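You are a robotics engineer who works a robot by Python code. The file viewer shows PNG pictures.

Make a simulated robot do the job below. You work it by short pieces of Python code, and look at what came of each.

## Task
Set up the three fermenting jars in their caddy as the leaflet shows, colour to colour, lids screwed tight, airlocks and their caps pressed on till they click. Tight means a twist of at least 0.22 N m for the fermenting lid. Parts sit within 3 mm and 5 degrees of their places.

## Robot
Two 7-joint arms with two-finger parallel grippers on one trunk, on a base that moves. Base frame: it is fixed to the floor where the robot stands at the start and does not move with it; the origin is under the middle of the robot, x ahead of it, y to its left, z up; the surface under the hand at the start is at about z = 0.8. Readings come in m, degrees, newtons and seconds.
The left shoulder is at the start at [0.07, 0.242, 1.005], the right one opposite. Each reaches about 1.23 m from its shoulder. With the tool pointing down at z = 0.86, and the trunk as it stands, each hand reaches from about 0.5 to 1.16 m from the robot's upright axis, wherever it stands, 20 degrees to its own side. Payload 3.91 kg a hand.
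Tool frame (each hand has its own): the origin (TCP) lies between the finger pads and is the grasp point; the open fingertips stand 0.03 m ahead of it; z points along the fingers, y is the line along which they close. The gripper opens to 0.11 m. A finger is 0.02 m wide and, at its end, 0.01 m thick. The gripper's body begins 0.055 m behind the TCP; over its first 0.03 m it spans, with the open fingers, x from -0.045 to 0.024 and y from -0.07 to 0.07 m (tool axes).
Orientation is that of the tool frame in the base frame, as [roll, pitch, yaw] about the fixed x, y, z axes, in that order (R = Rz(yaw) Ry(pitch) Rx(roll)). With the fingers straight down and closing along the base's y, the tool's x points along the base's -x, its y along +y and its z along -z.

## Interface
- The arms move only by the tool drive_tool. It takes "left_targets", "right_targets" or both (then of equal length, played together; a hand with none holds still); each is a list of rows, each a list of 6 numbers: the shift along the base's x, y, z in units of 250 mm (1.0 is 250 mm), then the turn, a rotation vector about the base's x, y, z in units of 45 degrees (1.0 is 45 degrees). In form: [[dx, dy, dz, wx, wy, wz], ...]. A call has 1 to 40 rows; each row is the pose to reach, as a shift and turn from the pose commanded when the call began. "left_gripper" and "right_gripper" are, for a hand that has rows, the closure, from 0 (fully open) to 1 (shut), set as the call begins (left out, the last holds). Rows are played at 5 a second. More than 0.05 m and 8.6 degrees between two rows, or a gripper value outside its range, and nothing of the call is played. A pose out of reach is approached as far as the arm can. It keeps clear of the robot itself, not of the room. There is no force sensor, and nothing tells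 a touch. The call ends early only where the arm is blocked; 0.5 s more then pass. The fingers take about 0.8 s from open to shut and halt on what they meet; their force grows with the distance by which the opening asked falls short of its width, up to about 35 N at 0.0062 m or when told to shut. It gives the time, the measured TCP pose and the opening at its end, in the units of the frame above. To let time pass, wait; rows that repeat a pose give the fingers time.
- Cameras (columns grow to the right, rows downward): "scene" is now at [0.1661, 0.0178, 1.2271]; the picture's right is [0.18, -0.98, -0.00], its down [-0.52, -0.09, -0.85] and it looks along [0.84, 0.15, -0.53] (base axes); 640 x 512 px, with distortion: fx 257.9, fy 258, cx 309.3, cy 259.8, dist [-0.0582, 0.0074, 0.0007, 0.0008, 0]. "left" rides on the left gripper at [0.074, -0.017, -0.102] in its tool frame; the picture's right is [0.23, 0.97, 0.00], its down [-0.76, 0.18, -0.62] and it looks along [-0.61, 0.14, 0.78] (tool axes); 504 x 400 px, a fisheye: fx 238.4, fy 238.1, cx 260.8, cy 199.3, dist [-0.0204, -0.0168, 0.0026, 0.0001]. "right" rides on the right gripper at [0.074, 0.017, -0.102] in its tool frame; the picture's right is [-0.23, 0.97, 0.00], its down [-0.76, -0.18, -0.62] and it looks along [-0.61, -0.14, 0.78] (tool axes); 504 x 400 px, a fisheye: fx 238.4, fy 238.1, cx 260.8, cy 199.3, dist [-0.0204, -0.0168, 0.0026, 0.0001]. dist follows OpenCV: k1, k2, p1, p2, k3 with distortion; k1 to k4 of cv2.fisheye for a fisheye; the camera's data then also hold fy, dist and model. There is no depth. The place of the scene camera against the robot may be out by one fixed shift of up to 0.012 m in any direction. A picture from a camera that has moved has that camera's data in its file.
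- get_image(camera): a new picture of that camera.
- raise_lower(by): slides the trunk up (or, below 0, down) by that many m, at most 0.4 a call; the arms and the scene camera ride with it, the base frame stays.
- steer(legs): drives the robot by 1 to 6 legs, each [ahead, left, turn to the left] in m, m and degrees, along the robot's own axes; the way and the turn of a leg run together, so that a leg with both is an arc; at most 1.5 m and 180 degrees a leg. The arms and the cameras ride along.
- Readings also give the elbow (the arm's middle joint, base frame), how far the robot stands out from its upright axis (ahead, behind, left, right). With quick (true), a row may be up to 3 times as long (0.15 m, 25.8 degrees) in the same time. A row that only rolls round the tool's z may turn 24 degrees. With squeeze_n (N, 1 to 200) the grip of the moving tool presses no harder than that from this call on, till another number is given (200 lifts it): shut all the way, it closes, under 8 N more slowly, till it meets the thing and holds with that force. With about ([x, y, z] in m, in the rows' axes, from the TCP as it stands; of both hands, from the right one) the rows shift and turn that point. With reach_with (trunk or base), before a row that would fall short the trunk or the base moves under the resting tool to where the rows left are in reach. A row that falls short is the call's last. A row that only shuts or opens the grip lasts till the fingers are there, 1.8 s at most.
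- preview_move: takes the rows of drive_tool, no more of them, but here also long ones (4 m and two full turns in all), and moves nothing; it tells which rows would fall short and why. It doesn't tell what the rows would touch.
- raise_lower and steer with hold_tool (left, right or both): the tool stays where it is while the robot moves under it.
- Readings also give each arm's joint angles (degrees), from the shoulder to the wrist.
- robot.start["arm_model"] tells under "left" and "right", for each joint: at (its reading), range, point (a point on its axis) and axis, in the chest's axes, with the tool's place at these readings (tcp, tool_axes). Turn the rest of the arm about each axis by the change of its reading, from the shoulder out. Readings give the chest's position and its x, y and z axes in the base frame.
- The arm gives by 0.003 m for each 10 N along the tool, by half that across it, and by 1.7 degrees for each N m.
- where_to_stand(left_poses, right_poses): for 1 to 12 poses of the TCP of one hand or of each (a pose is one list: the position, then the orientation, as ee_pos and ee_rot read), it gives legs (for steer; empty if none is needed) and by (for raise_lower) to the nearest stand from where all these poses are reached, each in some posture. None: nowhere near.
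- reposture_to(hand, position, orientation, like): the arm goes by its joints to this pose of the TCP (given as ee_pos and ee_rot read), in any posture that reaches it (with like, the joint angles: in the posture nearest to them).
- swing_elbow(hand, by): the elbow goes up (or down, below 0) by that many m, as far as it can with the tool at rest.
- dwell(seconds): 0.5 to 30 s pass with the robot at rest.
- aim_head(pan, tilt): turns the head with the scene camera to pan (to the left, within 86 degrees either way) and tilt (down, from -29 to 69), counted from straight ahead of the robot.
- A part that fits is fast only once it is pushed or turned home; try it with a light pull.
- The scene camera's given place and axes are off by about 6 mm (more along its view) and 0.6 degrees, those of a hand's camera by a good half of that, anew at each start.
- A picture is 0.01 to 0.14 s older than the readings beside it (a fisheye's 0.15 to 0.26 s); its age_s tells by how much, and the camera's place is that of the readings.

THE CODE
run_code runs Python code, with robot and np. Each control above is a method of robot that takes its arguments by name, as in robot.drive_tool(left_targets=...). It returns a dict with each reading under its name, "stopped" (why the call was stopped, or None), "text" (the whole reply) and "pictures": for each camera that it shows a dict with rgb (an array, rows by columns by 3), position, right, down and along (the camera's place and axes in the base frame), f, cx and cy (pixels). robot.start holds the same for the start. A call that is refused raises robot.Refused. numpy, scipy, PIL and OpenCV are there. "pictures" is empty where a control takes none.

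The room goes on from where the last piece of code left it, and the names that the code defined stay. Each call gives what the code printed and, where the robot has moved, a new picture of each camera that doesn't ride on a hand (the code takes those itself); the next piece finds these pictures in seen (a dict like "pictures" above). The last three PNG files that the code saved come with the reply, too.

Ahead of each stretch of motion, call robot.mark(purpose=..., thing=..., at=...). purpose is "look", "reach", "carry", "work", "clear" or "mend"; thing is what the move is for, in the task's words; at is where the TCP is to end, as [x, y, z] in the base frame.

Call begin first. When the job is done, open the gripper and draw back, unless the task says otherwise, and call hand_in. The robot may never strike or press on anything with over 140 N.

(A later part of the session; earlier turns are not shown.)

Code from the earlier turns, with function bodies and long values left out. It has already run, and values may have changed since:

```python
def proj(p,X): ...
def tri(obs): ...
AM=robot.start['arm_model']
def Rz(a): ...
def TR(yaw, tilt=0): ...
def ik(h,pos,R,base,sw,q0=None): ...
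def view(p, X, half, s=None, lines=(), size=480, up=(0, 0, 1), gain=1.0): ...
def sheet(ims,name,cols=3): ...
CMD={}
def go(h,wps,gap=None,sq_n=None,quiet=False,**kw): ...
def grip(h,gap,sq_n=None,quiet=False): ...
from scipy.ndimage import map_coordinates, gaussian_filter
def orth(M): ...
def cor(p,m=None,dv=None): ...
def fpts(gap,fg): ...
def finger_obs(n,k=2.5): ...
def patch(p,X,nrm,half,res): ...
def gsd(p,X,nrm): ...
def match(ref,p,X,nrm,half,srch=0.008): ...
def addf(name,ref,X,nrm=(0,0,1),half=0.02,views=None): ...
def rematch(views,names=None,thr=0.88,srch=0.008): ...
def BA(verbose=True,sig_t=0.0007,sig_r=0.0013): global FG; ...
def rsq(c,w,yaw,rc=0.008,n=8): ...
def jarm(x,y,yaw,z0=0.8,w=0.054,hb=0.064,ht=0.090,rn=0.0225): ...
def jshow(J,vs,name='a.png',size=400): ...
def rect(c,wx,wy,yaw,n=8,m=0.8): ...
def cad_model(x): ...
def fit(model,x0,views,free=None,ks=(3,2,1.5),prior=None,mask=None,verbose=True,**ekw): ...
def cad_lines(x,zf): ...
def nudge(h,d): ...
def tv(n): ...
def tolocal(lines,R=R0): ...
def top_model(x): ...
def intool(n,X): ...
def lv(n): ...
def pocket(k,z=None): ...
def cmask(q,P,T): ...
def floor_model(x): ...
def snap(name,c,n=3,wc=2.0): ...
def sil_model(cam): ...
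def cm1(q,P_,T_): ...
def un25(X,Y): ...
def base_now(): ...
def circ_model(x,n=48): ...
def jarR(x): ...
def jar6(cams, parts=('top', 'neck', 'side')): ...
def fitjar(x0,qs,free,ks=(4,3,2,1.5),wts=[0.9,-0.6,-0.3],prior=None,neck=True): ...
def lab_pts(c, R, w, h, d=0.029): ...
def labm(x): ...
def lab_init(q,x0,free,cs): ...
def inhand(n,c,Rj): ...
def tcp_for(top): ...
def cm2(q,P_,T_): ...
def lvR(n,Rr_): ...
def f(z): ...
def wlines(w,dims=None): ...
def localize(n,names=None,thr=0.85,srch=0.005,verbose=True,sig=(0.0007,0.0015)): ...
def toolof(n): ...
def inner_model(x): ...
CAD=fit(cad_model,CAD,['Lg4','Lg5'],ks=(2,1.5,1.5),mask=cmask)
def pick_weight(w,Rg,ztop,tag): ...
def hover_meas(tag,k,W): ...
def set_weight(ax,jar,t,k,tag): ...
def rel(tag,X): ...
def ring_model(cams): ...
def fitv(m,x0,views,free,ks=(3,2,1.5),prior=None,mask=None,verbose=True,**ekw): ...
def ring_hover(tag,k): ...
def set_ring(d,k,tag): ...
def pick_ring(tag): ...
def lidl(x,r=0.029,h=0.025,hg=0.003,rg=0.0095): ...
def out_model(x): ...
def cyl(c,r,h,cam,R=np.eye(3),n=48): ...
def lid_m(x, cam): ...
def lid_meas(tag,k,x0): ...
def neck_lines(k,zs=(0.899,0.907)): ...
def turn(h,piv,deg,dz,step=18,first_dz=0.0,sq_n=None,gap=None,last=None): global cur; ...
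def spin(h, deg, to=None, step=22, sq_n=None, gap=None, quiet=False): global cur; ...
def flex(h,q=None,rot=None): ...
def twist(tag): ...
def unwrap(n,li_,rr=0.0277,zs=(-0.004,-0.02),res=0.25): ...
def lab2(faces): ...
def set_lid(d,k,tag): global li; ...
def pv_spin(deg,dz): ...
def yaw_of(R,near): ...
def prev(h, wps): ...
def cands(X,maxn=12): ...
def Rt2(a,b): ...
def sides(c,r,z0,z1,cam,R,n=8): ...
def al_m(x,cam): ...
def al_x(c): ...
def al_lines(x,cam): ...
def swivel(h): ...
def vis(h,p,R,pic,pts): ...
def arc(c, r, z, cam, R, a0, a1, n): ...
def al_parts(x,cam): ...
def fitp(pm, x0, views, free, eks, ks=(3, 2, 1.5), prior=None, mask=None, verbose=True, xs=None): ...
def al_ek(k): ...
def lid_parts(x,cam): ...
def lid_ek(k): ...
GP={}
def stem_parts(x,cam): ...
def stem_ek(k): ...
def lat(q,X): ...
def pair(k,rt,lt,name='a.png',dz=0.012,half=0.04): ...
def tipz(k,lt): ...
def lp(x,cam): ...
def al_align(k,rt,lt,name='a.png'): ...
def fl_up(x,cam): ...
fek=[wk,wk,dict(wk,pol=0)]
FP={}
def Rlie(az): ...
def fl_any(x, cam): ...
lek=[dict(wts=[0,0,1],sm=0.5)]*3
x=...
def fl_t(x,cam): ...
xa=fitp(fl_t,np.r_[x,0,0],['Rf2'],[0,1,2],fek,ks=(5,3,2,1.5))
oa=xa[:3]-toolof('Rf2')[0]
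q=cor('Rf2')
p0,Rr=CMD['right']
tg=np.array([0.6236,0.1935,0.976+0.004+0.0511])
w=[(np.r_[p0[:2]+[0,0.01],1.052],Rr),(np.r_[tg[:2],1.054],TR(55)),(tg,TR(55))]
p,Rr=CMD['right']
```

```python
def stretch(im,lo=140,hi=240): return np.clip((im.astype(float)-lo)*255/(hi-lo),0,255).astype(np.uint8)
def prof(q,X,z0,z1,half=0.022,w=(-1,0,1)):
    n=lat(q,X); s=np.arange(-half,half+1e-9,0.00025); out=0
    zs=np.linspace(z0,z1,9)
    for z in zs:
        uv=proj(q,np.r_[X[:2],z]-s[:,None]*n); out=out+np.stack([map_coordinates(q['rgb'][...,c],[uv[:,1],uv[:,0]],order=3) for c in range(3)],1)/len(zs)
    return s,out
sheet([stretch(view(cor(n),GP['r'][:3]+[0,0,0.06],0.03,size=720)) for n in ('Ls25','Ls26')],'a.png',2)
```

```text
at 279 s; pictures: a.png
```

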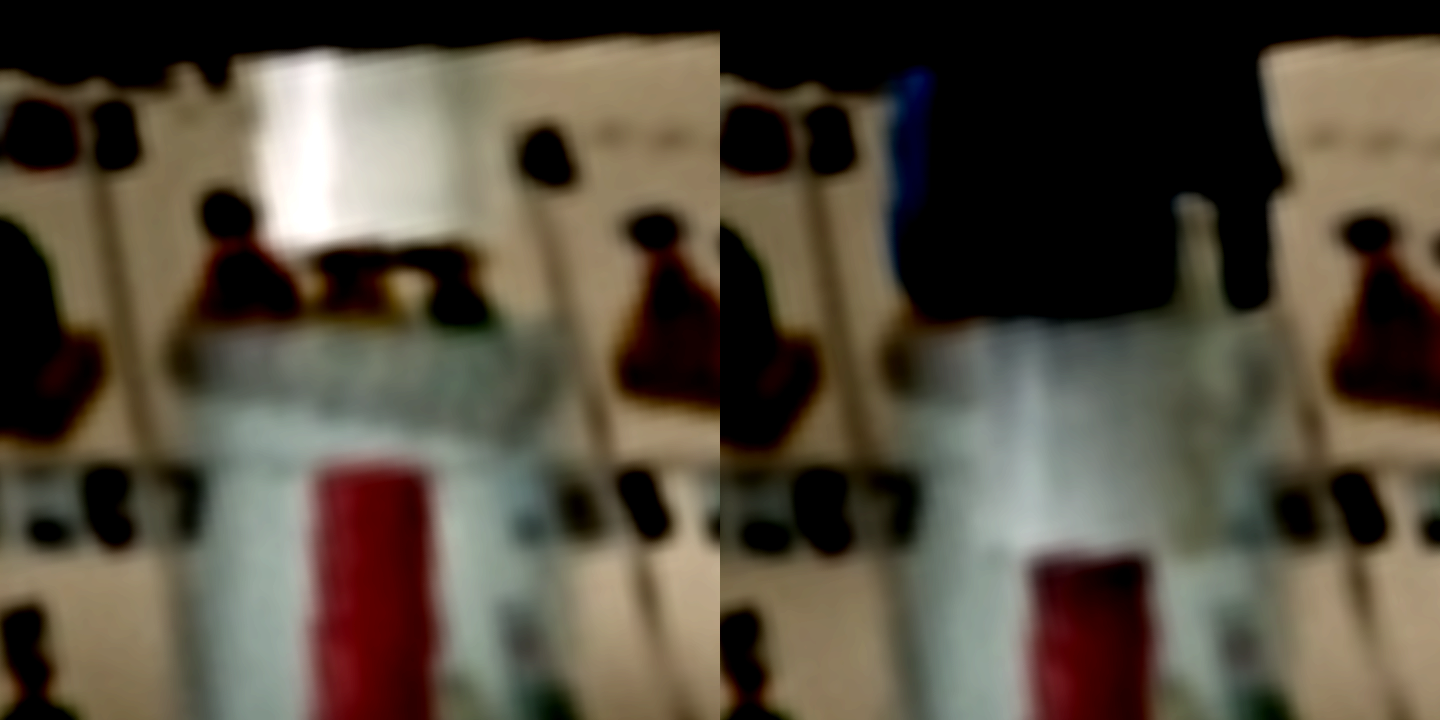

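```python
robot.mark(purpose='clear',thing='white float',at=[float(v) for v in CMD['right'][0]])
grip('right',0.034)
snap('Rf5','right'); snap('Ls27','left'); localize('Ls27',['cl','lf','b1'],sig=(0.0015,0.002),verbose=False)
sheet([view(cor('Rf5'),[0.6236,0.1935,0.955],0.04,size=640),view(cor('Ls27'),GP['r'][:3]+[0,0,0.045],0.04,size=640),stretch(view(cor('Ls27'),GP['r'][:3]+[0,0,0.045],0.04,size=640))],'a.png',3)
```

```text
right t 280.2 pos [0.6223 0.1958 1.0057] rot [-179.9, -0.2, -125.0] gap 0.0342 err mm [-0.6  1.6  0.1] 0.22deg 
   q [92.0, -5.5, -84.6, 81.5, -89.2, 95.3, -132.6] elbow [ 0.6861 -0.3097  1.1577] wall 1.013 stopped: None
Rf5 read-cmd mm [ 0.5 -0.7 -1.1] [-0.6  1.6  0.1] rot [-0.25  0.01 -0.06]
Ls27 read-cmd mm [-0.6  0.2 -0.7] [ 0.7 -0.4  0.8] rot [-0.27  0.1   0.13]
at 280 s; pictures: scene, a.png
```

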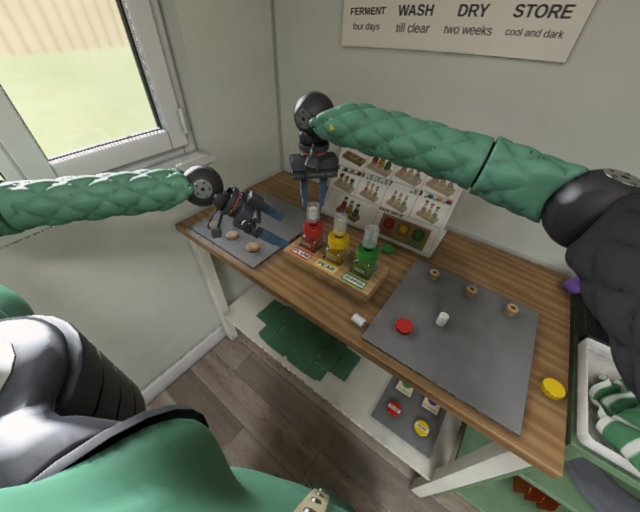

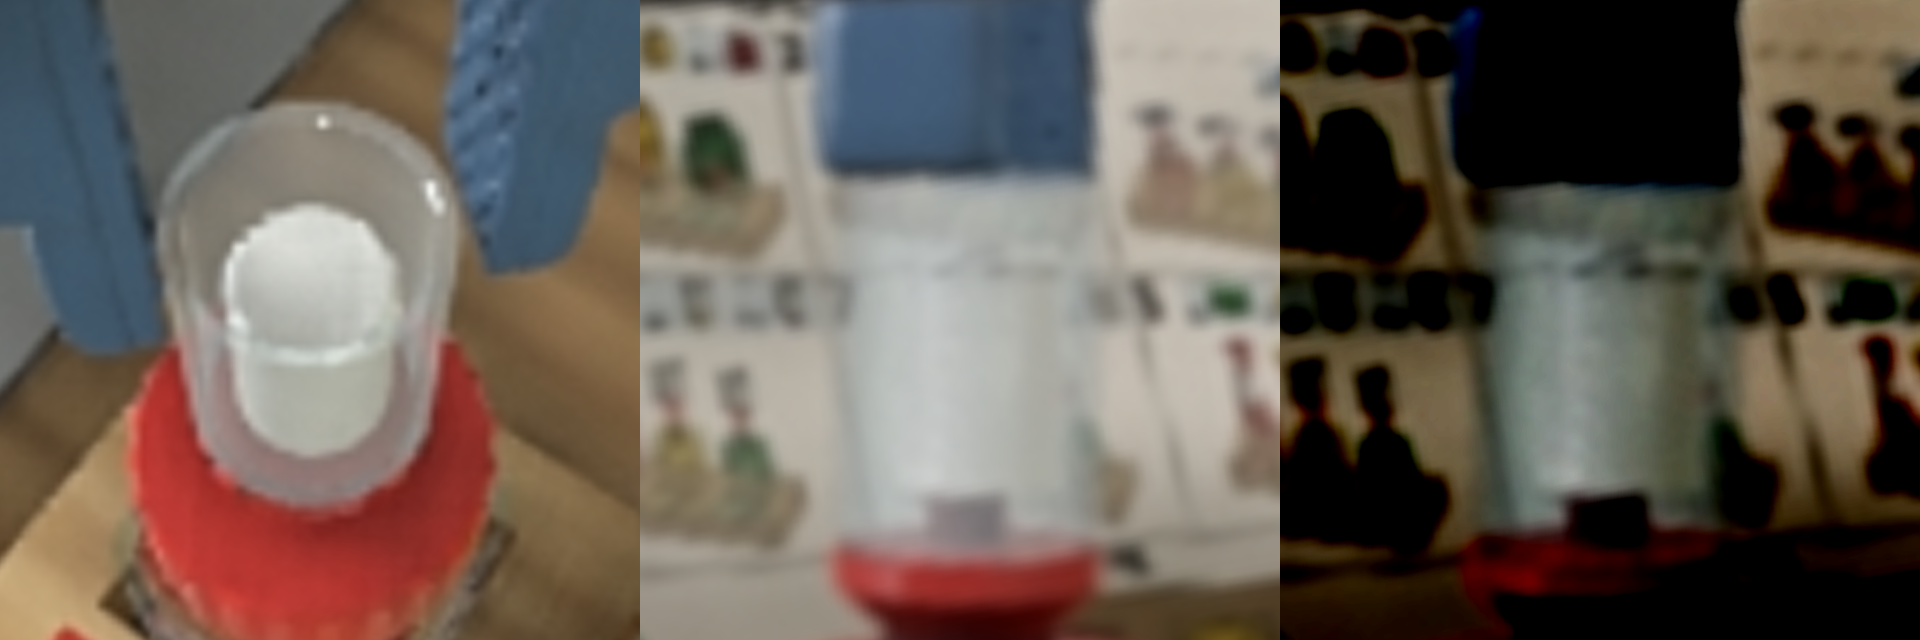

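```python
xb=fitp(fl_up,np.r_[FP['b'][:2],0.8077,0.0103,0.0291],['Rf1','Rf2'],[0,1],fek,ks=(6,4,2))
p,Rr=CMD['right']; hov=np.r_[xb[:2],0.874]
w=[(p+[0,0,0.028],Rr),([0.652,-0.07,1.035],TR(47)),(np.r_[hov[:2],0.95],TR(45)),(hov,TR(45))]
if prev('right',w):
    robot.mark(purpose='reach',thing='white float',at=[float(hov[0]),float(hov[1]),0.859])
    go('right',w,v=0.045,blend=[0.015,0.08,0.05],vend=0.004,dend=0.002)
    snap('Rf6','right')
    x=fitp(fl_up,xb,['Rf6'],[0,1],fek,ks=(8,5,3,2)); o=x[:3]-toolof('Rf6')[0]; print(o)
    if np.hypot(*o[:2])<0.004:
        tg=rel('Rf6',np.r_[x[:2],0.8590]); go('right',[(tg,TR(45))],v=0.012,vend=0.004)
        grip('right',0.0,sq_n=10); snap('Rf7','right')
        xa=fitp(fl_t,np.r_[x,0,0],['Rf7'],[0,1,2],fek,ks=(5,3,2,1.5)); oa=xa[:3]-toolof('Rf7')[0]; print(oa)
        q=cor('Rf7'); sheet([view(q,xa[:3]+[0,0,0.02],0.03,size=600,lines=l) for l in ([],[p[0] for p in fl_t(xa,q['position'])])],'a.png',2)
```

```text
[ 0.6602 -0.2032  0.8077  0.0103  0.0291] n [[16, 14, 12], [16, 14, 12]] med px 0.39
every row is in reach
right t 283.7 pos [ 0.66   -0.2043  0.8736] rot [-180.0, 0.0, -135.2] gap 0.0342 err mm [-0.2 -1.1 -0.4] 0.20deg 
   q [80.8, 37.6, -87.7, 122.4, -98.4, 90.9, -125.1] elbow [ 0.7027 -0.7054  1.064 ] wall 1.408 stopped: None
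Rf6 read-cmd mm [ 1.  -0.8 -0.2] [-0.2 -1.1 -0.4] rot [ 0.03  0.01 -0.2 ]
[ 0.6603 -0.2026  0.8077  0.0103  0.0291] n [[16, 14, 12]] med px 0.20
[-0.0001  0.0011 -0.0662]
right t 284.4 pos [ 0.6602 -0.202   0.8582] rot [179.9, 0.1, -135.1] gap 0.0342 err mm [ 0.1  0.2 -0.9] 0.17deg 
   q [79.8, 37.4, -88.4, 122.1, -99.7, 90.2, -125.1] elbow [ 0.6977 -0.707   1.0556] wall 1.409 stopped: None
right t 285.9 pos [ 0.6604 -0.2021  0.8581] rot [-180.0, 0.1, -135.1] gap 0.0205 err mm [ 0.3  0.1 -1. ] 0.14deg 
   q [79.8, 37.4, -88.4, 122.1, -99.8, 90.2, -125.1] elbow [ 0.6977 -0.707   1.0556] wall 1.409 stopped: None
Rf7 read-cmd mm [ 0.1  0.7 -1.3] [ 0.3  0.1 -1. ] rot [ 0.08 -0.09 -0.1 ]
[ 0.6601 -0.2022  0.8075  0.0103  0.0291  0.      0.    ] n [[16, 14, 12]] med px 0.19
[-0.0002 -0.0002 -0.0511]
at 286 s; pictures: scene, a.png
```

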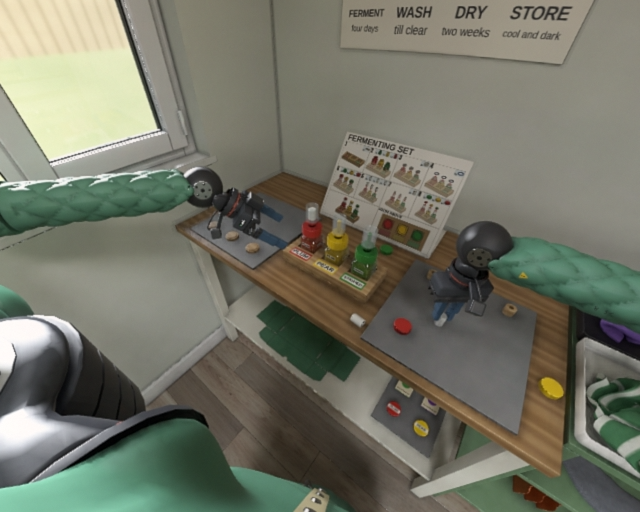

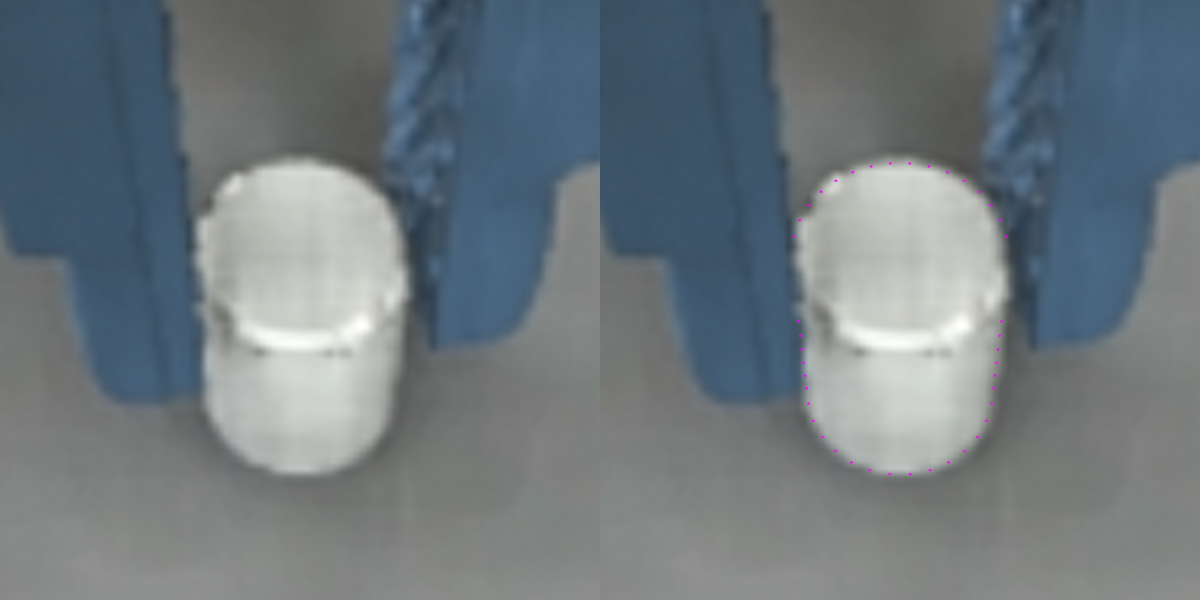

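```python
p0,Rr=CMD['right']
tg=np.array([0.6337,0.1083,1.0305])
w=[(np.r_[p0[:2]+[0,0.01],1.052],Rr),(np.r_[tg[:2],1.053],Rr),(tg,Rr)]
if prev('right',w):
    robot.mark(purpose='carry',thing='white float',at=[float(tg[0]),float(tg[1]),1.006])
    go('right',w,v=0.045,blend=[0.12,0.02],vend=0.003,dend=0.002)
    snap('Rf8','right'); snap('Ls28','left'); localize('Ls28',['cl','lf','b1'],sig=(0.0015,0.002),verbose=False)
    v=view(cor('Ls28'),GP['y'][:3]+[0,0,0.06],0.03,size=600)
    sheet([view(cor('Rf8'),[tg[0],tg[1],0.975],0.03,size=600),v,stretch(v)],'a.png',3)
```

```text
every row is in reach
right t 289.2 pos [0.6344 0.1088 1.0301] rot [-180.0, 0.1, -135.1] gap 0.0205 err mm [ 0.7  0.5 -0.4] 0.14deg 
   q [93.0, 3.7, -83.1, 92.6, -87.2, 96.6, -120.4] elbow [ 0.7134 -0.3904  1.1667] wall 1.096 stopped: None
Rf8 read-cmd mm [ 1.9 -1.3  0.3] [ 0.7  0.5 -0.4] rot [ 0.03 -0.06 -0.15]
Ls28 read-cmd mm [-0.7  0.  -0.5] [ 0.6 -0.6  1. ] rot [-0.26  0.09  0.09]
at 289 s; pictures: scene, a.png
```

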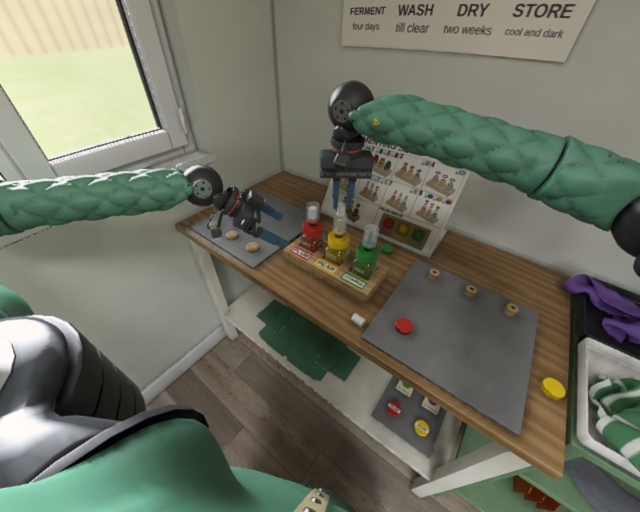

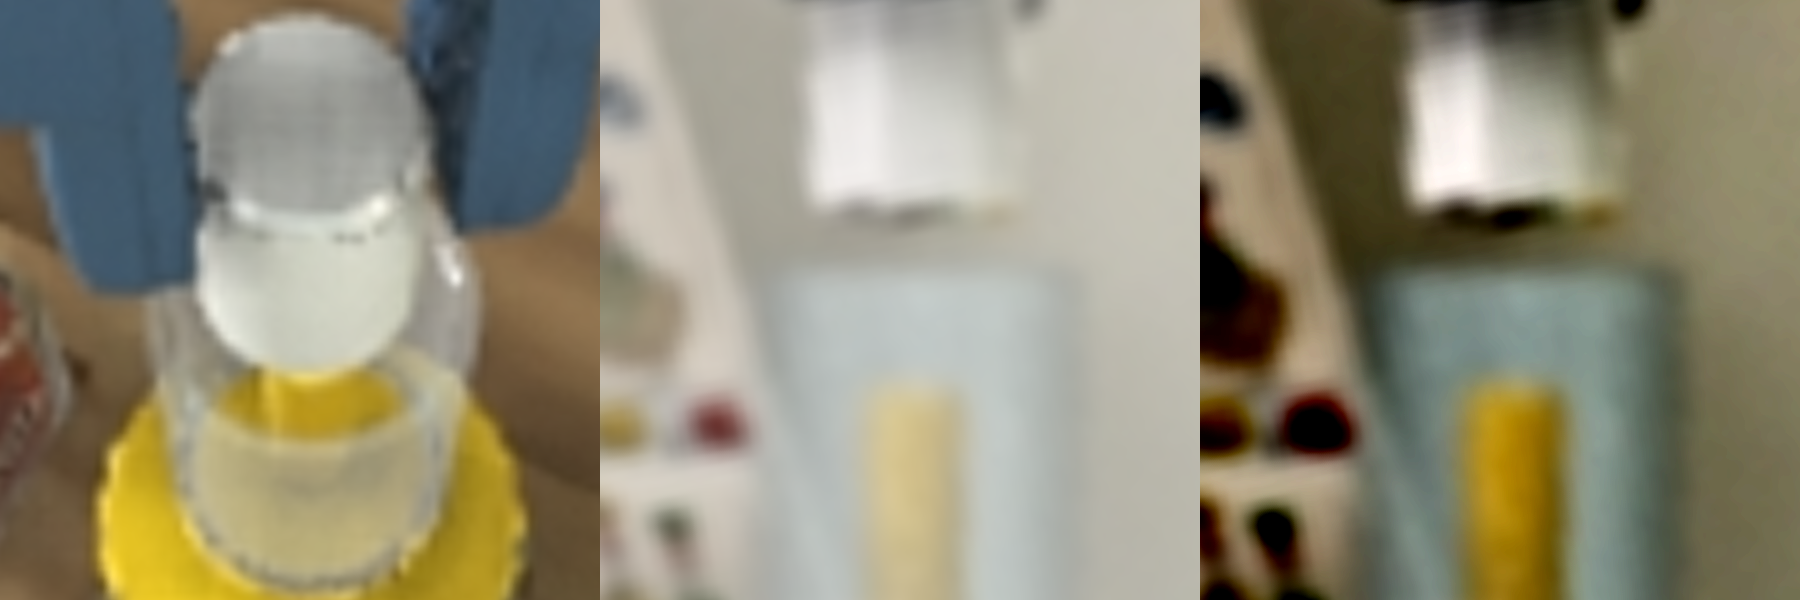

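```python
p,Rr=CMD['right']
go('right',[(p+[0.0003,-0.0002,-0.0252],Rr)],v=0.006,vend=0.002,dend=0.002)
snap('Rf9','right'); snap('Ls29','left'); localize('Ls29',['cl','lf','b1'],sig=(0.0015,0.002),verbose=False)
v=view(cor('Ls29'),GP['y'][:3]+[0,0,0.055],0.03,size=600)
sheet([view(cor('Rf9'),[tg[0],tg[1],0.968],0.03,size=600),v,stretch(v,160,230)],'a.png',3)
```

```text
right t 290.6 pos [0.6334 0.1081 1.0058] rot [-180.0, 0.2, -135.1] gap 0.0205 err mm [-0.6  0.   0.5] 0.22deg 
   q [91.7, 3.8, -84.3, 93.1, -88.6, 95.3, -120.3] elbow [ 0.717  -0.3899  1.1529] wall 1.096 stopped: None
Rf9 read-cmd mm [ 0.9 -1.2 -0.9] [-0.6  0.   0.5] rot [ 0.13 -0.11 -0.15]
Ls29 read-cmd mm [-0.7 -0.1 -0.4] [ 0.5 -0.6  1.1] rot [-0.26  0.09  0.08]
at 291 s; pictures: scene, a.png
```

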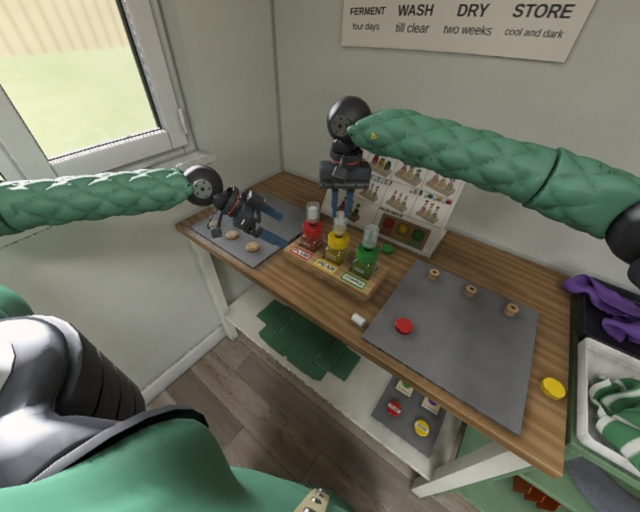

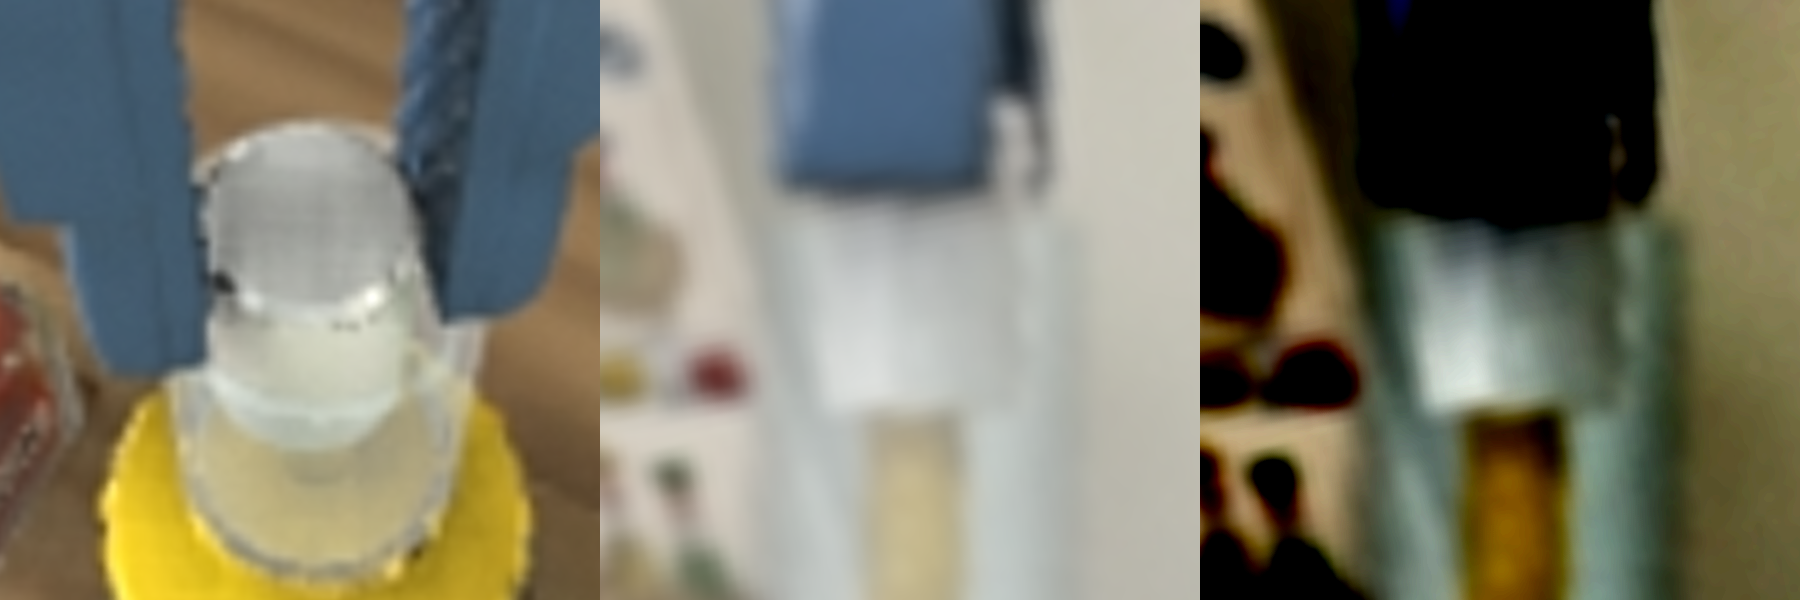

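```python
robot.mark(purpose='clear',thing='white float',at=[float(v) for v in CMD['right'][0]])
grip('right',0.033)
snap('Rf10','right'); snap('Ls30','left'); localize('Ls30',['cl','lf','b1'],sig=(0.0015,0.002),verbose=False)
v=view(cor('Ls30'),GP['y'][:3]+[0,0,0.042],0.035,size=600)
sheet([view(cor('Rf10'),[tg[0],tg[1],0.955],0.035,size=600),v,stretch(v,160,230)],'a.png',3)
print(CAD)
P=cad_model(CAD)[0]; m=(P[:,1]<0.03)&(P[:,0]<0.60); print(np.round(P[m],3))
sheet([view(cor(n),[0.54,-0.05,0.82],0.07,size=600,lines=[P,fl_any(FP['c'],cor(n)['position'])[2][0]]) for n in ('Rc1','Rg3','Ls30')],'b.png',3)
```

```text
right t 291.2 pos [0.633  0.1083 1.0058] rot [-179.9, 0.0, -135.2] gap 0.033 err mm [-1.   0.2  0.5] 0.22deg 
   q [91.7, 3.7, -84.3, 93.0, -88.5, 95.4, -120.3] elbow [ 0.717  -0.3899  1.1529] wall 1.096 stopped: None
Rf10 read-cmd mm [ 0.5 -1.1 -0.9] [-1.   0.2  0.5] rot [-0.02 -0.08 -0.2 ]
Ls30 read-cmd mm [-0.7  0.1 -0.7] [ 0.6 -0.4  0.8] rot [-0.27  0.09  0.19]
[0.6341 0.1081 6.9054 0.8383 0.0878 0.06  ]
[]
at 291 s; pictures: scene, a.png, b.png
```

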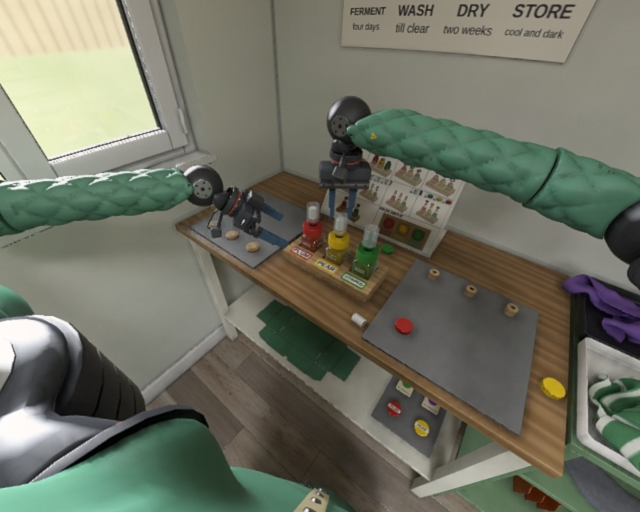

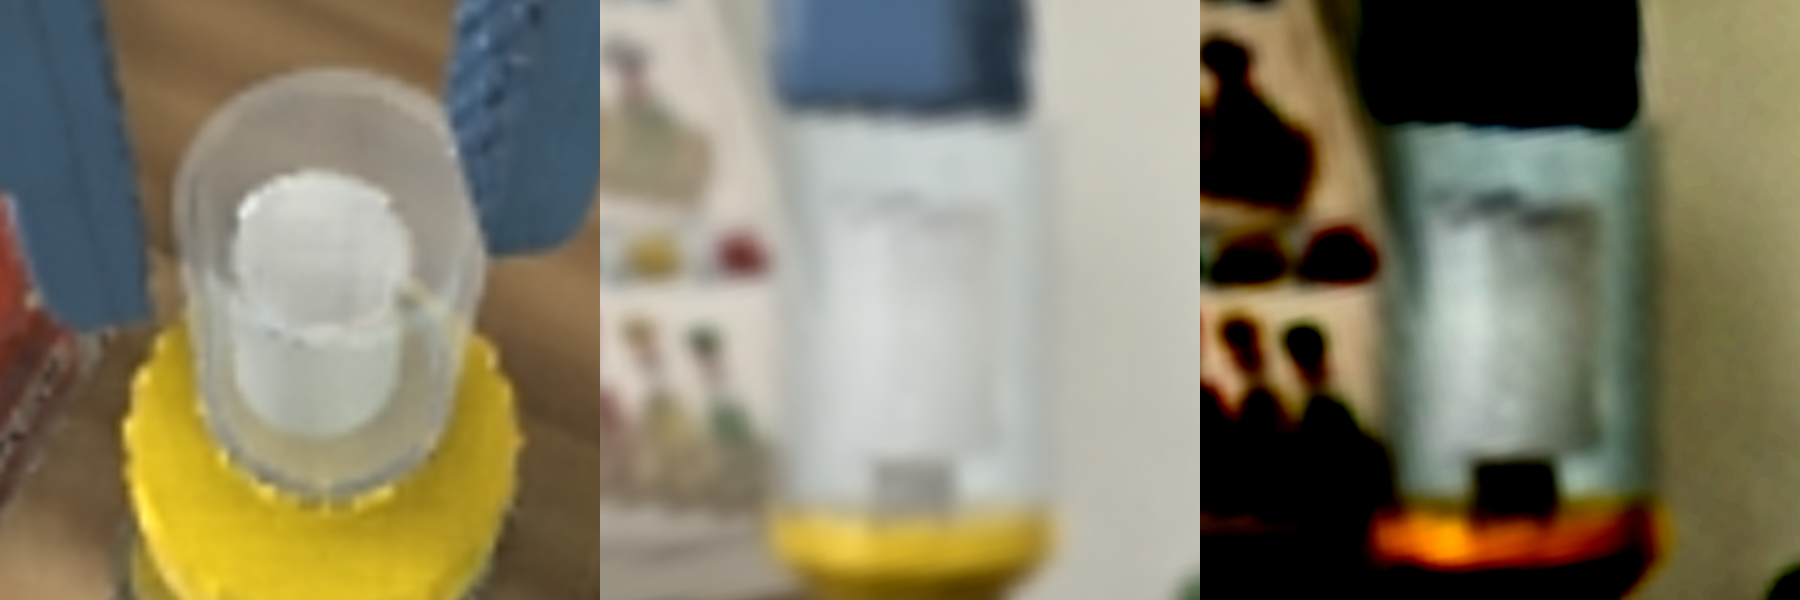

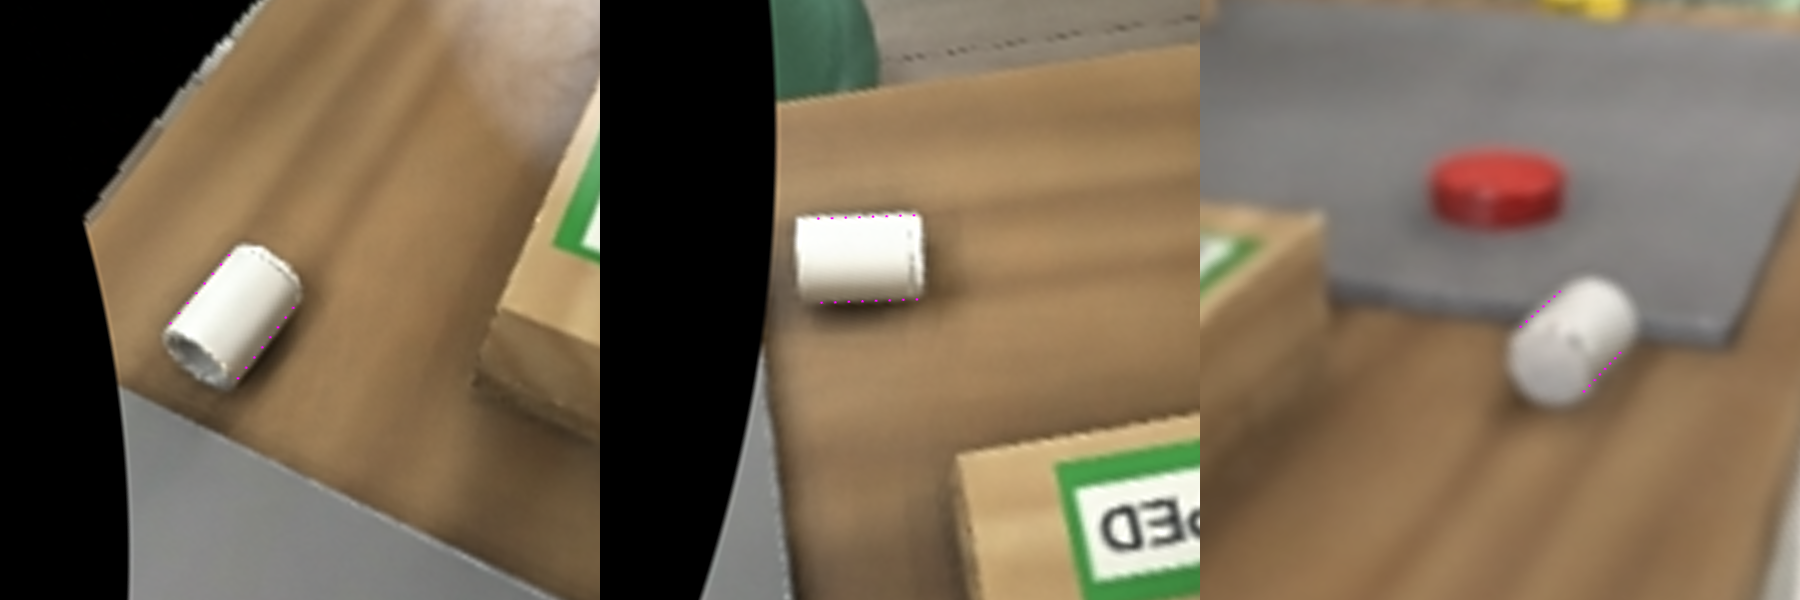

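```python
bk=view.back[-3:]
print(tri([(cor('Rc1'),*bk[0](498,308)),(cor('Rg3'),*bk[1](358,455)),(cor('Ls30'),*bk[2](124,212))]))
xc=fitp(fl_any,np.r_[0.5253,-0.058,0.8097,FP['c'][3],0.0103,0.0291],['Rc1','Rg3','Lo4','Ls30'],[0,1,3],lek,ks=(4,3,2)); print(np.degrees(xc[3]))
for n in ('Rc1','Rc3','Rg3','Lo4'):
    y=fitp(fl_any,xc,[n],[0,1,3],lek,ks=(5,3,2,1.5),verbose=False); print(n,np.round(y[:2],4),round(np.degrees(y[3]),1))
def pickpose(th,cen,az,ov=0.008,clear=0.002):
    # lean th toward the open end; returns TCP, R and the float's bottom centre in the tool frame
    R=TR(az,-th); a=Rz(az)@np.array([1,0,0.]); s,c=np.sin(np.radians(th)),np.cos(np.radians(th))
    zt=0.7993+clear+0.01*s                      # tip centre height
    # where the axis line enters the finger on the open end's side
    zu=zt+0.01*s
    e=(-0.01*c+(cen[2]-zu)*s/c) if cen[2]>=zu else -(cen[2]-zt)/s*c
    tip=cen+a*(0.01455-ov-e); tip[2]=zt
    T=tip-R[:,2]*0.0297
    return T,R,R.T@(cen-a*0.01455-T),e
for th in (15,20,25):
    T,R,b,e=pickpose(th,xc[:3].copy(),90); print(th,T,b,e)
    for sw in (-10,10,30):
        q,er,el,s=ik('right',T,R,base_now(),sw,q0=[78,31,-85,119,-100,93,-160]); print('  pick',sw,np.round(q),round(er,4),np.round(el,2))
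    for yaw in (45,60,80):
        Rp=TR(yaw,90-th); Tp=np.array([0.6446,0.0205,0.958])-Rp@b
        for sw in (0,20):
            q,er,el,s=ik('right',Tp,Rp,base_now(),sw,q0=[78,31,-85,119,-100,40,-130]); print('  place',yaw,sw,np.round(q),round(er,4),np.round(el,2))
print(AM['right']['range'])
```

```text
(array([ 0.5809, -0.0395,  0.8393]), [0.001, 0.0003, 0.0008])
[ 0.5249 -0.0581  0.8097  1.5529  0.0103  0.0291] n [[12, 12, 16], [12, 12, 16], [12, 12, 15], [12, 12, 16]] med px 0.40
88.97284184575952
Rc1 [ 0.5257 -0.0576] 90.3
Rc3 [ 0.5251 -0.06  ] 90.3
Rg3 [ 0.525 -0.059] 89.9
Lo4 [ 0.5245 -0.0583] 89.4
15 [ 0.5249 -0.0351  0.8326] [ 0.0304 -0.      0.0318] -0.008795492128889557
  pick -10 [  75.   10.  -89.  111.  -98.  107. -153.] 0.0 [ 0.71 -0.45  1.  ]
  pick 10 [  91.    8. -104.  111.  -87.   90. -152.] 0.0 [ 0.72 -0.43  1.14]
  pick 30 [ 106.    2. -118.  111.  -76.   73. -155.] 0.0 [ 0.7  -0.38  1.27]
  place 45 0 [ 128.    2. -132.  129. -164.   69.  -41.] 0.0198 [ 0.62 -0.4   1.44]
  place 45 20 [ 129.   -0. -134.  129. -164.   69.  -38.] 0.0197 [ 0.6  -0.39  1.46]
  place 60 0 [  45.   19.  -56.  128. -164.   64. -143.] 0.0057 [ 0.6  -0.58  0.78]
  place 60 20 [  47.   21.  -58.  128. -164.   63. -140.] 0.0066 [ 0.61 -0.59  0.8 ]
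  place 80 0 [  84.   34.  -94.  125. -163.   28. -111.] 0.0 [ 0.71 -0.67  1.08]
  place 80 20 [  85.   34.  -95.  125. -164.   28. -110.] 0.0003 [ 0.71 -0.67  1.09]
20 [ 0.5249 -0.0326  0.8326] [ 0.0298 -0.      0.0353] -0.008829279273823097
  pick -10 [  75.    8.  -90.  109.  -95.  111. -153.] 0.0 [ 0.71 -0.43  0.99]
  pick 10 [  91.    6. -104.  109.  -85.   94. -153.] 0.0 [ 0.72 -0.41  1.13]
  pick 30 [ 105.    1. -118.  109.  -73.   78. -156.] 0.0 [ 0.69 -0.37  1.26]
  place 45 0 [ 106.   18. -113.  129. -164.   71.  -71.] 0.0031 [ 0.72 -0.53  1.26]
  place 45 20 [ 111.   15. -117.  129. -164.   70.  -66.] 0.002 [ 0.71 -0.51  1.31]
  place 60 0 [  81.   28.  -90.  128. -164.   58. -105.] 0.0002 [ 0.72 -0.62  1.06]
  place 60 20 [  83.   28.  -92.  128. -164.   57. -104.] 0.0012 [ 0.72 -0.62  1.07]
  place 80 0 [  85.   33.  -93.  124. -151.   31. -120.] 0.0 [ 0.72 -0.67  1.09]
  place 80 20 [  97.   32. -106.  124. -164.   27. -100.] 0.0001 [ 0.72 -0.65  1.18]
25 [ 0.5249 -0.03    0.8324] [ 0.029  -0.      0.0386] -0.008950780261913621
  pick -10 [  75.    6.  -90.  106.  -93.  115. -152.] 0.0 [ 0.7  -0.42  0.99]
  pick 10 [  90.    4. -104.  106.  -82.   98. -153.] 0.0 [ 0.72 -0.4   1.13]
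  pick 30 [ 105.   -1. -118.  106.  -71.   82. -157.] 0.0 [ 0.69 -0.35  1.25]
  place 45 0 [  87.   22.  -93.  128. -160.   77.  -94.] 0.0 [ 0.73 -0.56  1.1 ]
  place 45 20 [ 105.   19. -110.  128. -158.   70.  -76.] 0.0 [ 0.72 -0.54  1.25]
  place 60 0 [  86.   28.  -93.  128. -157.   58. -104.] 0.0 [ 0.73 -0.62  1.1 ]
  place 60 20 [ 105.   24. -111.  128. -162.   51.  -83.] 0.0 [ 0.72 -0.59  1.25]
  place 80 0 [  86.   33.  -92.  124. -141.   34. -128.] 0.0 [ 0.72 -0.66  1.1 ]
  place 80 20 [ 106.   29. -113.  124. -161.   25.  -96.] 0.0 [ 0.71 -0.63  1.25]
[[-66.0, 170.0], [-23.0, 147.0], [-147.0, 147.0], [2.0, 144.0], [-164.0, 164.0], [-115.0, 115.0], [-172.0, 172.0]]
at 291 s; pictures: none, as the robot has not moved
```

```python
th=22; cen=np.array([0.5252,-0.0586,0.8097]); az=90.1
Tk,Rk,bt,e=pickpose(th,cen.copy(),az); print(Tk,bt)
for yaw in (85,90,100):
    Rp=TR(yaw,90-th); Tp=np.array([0.6446,0.0205,0.958])-Rp@bt
    for sw in (-10,5,20):
        q,er,el,s=ik('right',Tp,Rp,base_now(),sw,q0=[85,31,-95,119,-120,30,-130]); print('  place',yaw,sw,np.round(q),round(er,4),np.round(el,2))
p,Rr=CMD['right']; hov=Tk+[0,0,0.018]
w=[(p+[0,0,0.028],Rr),([0.535,-0.02,1.02],TR(80,-12)),(np.r_[hov[:2],0.92],Rk),(hov,Rk)]
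Rp=TR(90,90-th); Tp=np.array([0.6446,0.0205,0.981])-Rp@bt; print(Tp)
w2=[(Tk,Rk),(Tk+[0,-0.005,0.07],Rk),([0.56,-0.08,1.02],TR(90,25)),(Tp+[0,-0.002,0.025],Rp),(Tp,Rp)]
prev('right',w); prev('right',w+w2)
```

```text
[ 0.5252 -0.032   0.8326] [0.0296 0.     0.0366]
  place 85 -10 [  76.   33.  -82.  123. -131.   34. -146.] 0.0 [ 0.7  -0.67  1.02]
  place 85 5 [  91.   33.  -98.  123. -143.   24. -125.] 0.0 [ 0.72 -0.67  1.13]
  place 85 20 [ 103.   31. -111.  123. -164.   19.  -98.] 0.0 [ 0.71 -0.65  1.23]
  place 90 -10 [  76.   34.  -82.  121. -121.   30. -158.] 0.0 [ 0.7  -0.67  1.02]
  place 90 5 [  91.   34.  -98.  121. -131.   19. -139.] 0.0 [ 0.72 -0.67  1.13]
  place 90 20 [ 104.   31. -113.  121. -164.   12.  -99.] 0.0 [ 0.71 -0.65  1.24]
  place 100 -10 [ 107.   30. -116.  117. -164.   -2. -101.] 0.0003 [ 0.71 -0.64  1.26]
  place 100 5 [ 107.   30. -116.  117. -164.   -2. -101.] 0.0001 [ 0.71 -0.64  1.26]
  place 100 20 [ 107.   30. -116.  117. -164.   -2. -101.] 0.0 [ 0.71 -0.64  1.26]
[ 0.6446 -0.0024  1.0221]
every row is in reach
every row is in reach
at 291 s; pictures: scene
```

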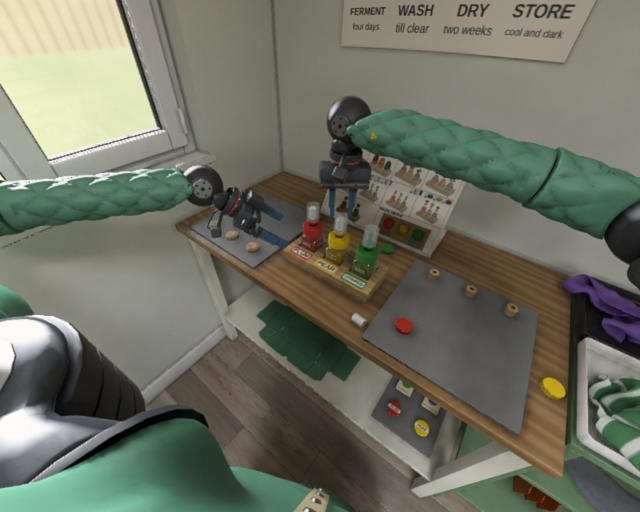

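```python
robot.mark(purpose='reach',thing='white float',at=[float(v) for v in Tk])
go('right',w,v=0.04,blend=[0.015,0.05,0.04],vend=0.004,dend=0.002,gap=0.038)
snap('Rf11','right'); snap('Ls31','left'); localize('Ls31',['cl','lf','b1'],sig=(0.0015,0.002),verbose=False)
y=fitp(fl_any,np.r_[cen,np.radians(az),0.0103,0.0291],['Rf11'],[0,1,3],lek,ks=(8,5,3,2,1.5)); print(np.degrees(y[3]),toolof('Rf11')[0])
sheet([view(cor(n),y[:3]+[0,0,0.008],0.05,size=720,lines=[p[0] for p in fl_any(y,cor(n)['position'])]) for n in ('Rf11','Ls31')],'a.png',2)
```

```text
right t 294.0 pos [ 0.524  -0.0319  0.8506] rot [179.9, -22.0, -89.8] gap 0.0379 err mm [-1.2  0.1  0. ] 0.11deg 
   q [93.3, 5.8, -104.0, 109.8, -81.5, 95.2, -151.8] elbow [ 0.722  -0.4102  1.1529] wall 1.117 stopped: None
Rf11 read-cmd mm [-1.2 -0.7 -0.6] [-1.2  0.1  0. ] rot [ 0.01  0.09 -0.02]
Ls31 read-cmd mm [-0.8  0.2 -0.6] [ 0.5 -0.4  0.9] rot [-0.27  0.1   0.19]
[ 0.5252 -0.0601  0.8097  1.5803  0.0103  0.0291] n [[12, 12, 16]] med px 0.19
90.54576014830339 [ 0.5246 -0.0322  0.8504]
at 294 s; pictures: scene, a.png
```

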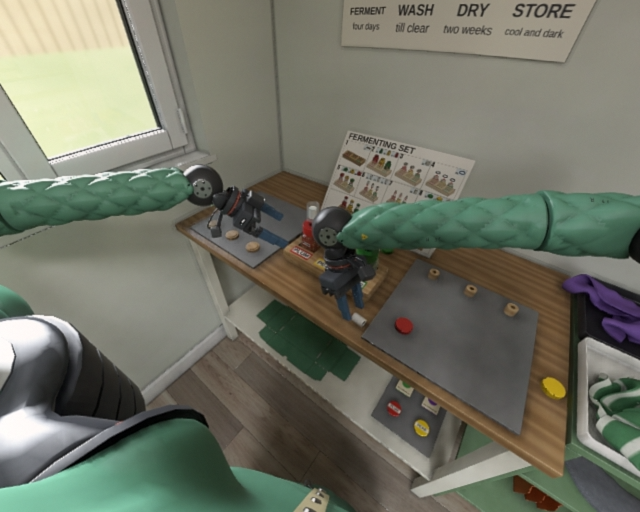

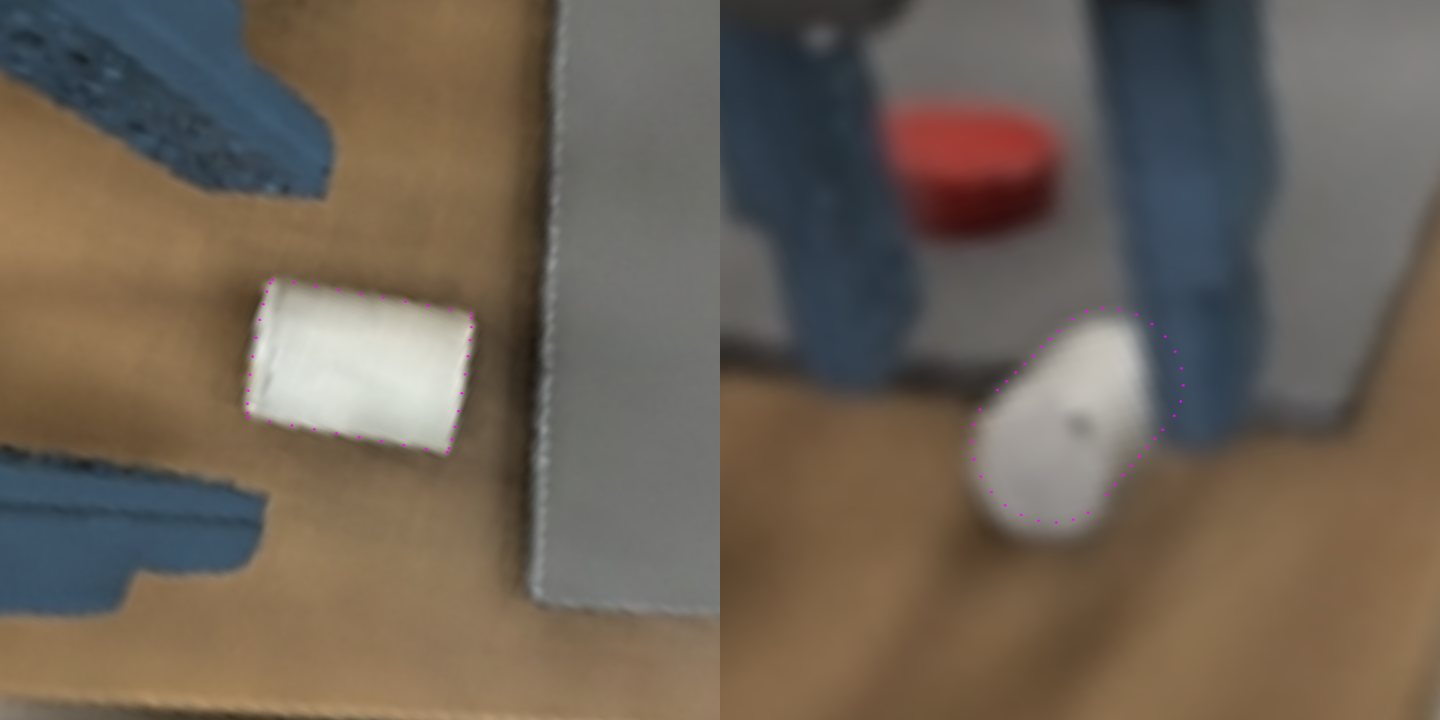

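```python
Tk,Rk,bt,e=pickpose(th,y[:3].copy(),90.4,ov=0.009); tg=rel('Rf11',Tk); print(tg)
go('right',[(tg,Rk)],v=0.012,vend=0.003,gap=0.030)
snap('Rf12','right'); y2=fitp(fl_any,y,['Rf12'],[0,1,3],lek,ks=(5,3,2,1.5)); T,Rt=toolof('Rf12'); print(y2[:3]-T,'want',y[:3]-Tk)
if abs(y2[0]-T[0])<0.0025:
    grip('right',0.0,sq_n=12); snap('Rf13','right')
    y3=fitp(fl_any,y2,['Rf13'],[0,1,2,3],lek,ks=(5,3,2,1.5),prior={2:(0.8097,0.001)}); T,Rt=toolof('Rf13'); print(y3[:3]-T,np.degrees(y3[3]))
    sheet([view(cor(n),y3[:3],0.035,size=720,lines=[p[0] for p in fl_any(yy,cor(n)['position'])]) for n,yy in (('Rf12',y2),('Rf13',y3))],'a.png',2)
```

```text
[ 0.5256 -0.0344  0.8327]
right t 295.0 pos [ 0.5246 -0.0348  0.8322] rot [179.7, -22.1, -89.5] gap 0.0316 err mm [-1.  -0.4 -0.5] 0.30deg 
   q [92.2, 5.8, -105.0, 109.5, -82.8, 94.7, -152.4] elbow [ 0.719  -0.4082  1.1429] wall 1.115 stopped: None
Rf12 read-cmd mm [ 0.1 -1.   0.1] [-1.  -0.4 -0.5] rot [-0.13  0.22  0.04]
[ 0.5251 -0.0592  0.8097  1.5732  0.0103  0.0291] n [[12, 12, 16]] med px 0.20
[-0.0002 -0.0245 -0.0229] want [ 0.0002 -0.0256 -0.0229]
right t 296.4 pos [ 0.5243 -0.0347  0.8331] rot [180.0, -22.1, -89.3] gap 0.0202 err mm [-1.3 -0.3  0.4] 0.32deg 
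   q [92.3, 5.8, -105.0, 109.7, -82.9, 94.6, -152.2] elbow [ 0.719  -0.4082  1.1429] wall 1.115 stopped: None
Rf13 read-cmd mm [-0.9 -0.9  0.9] [-1.3 -0.3  0.4] rot [-0.08 -0.01  0.25]
[ 0.525  -0.0592  0.8125  1.5645  0.0103  0.0291] n [[11, 12, 15]] med px 0.19
[-0.     -0.0245 -0.0205] 89.64138120368892
at 296 s; pictures: scene, a.png
```

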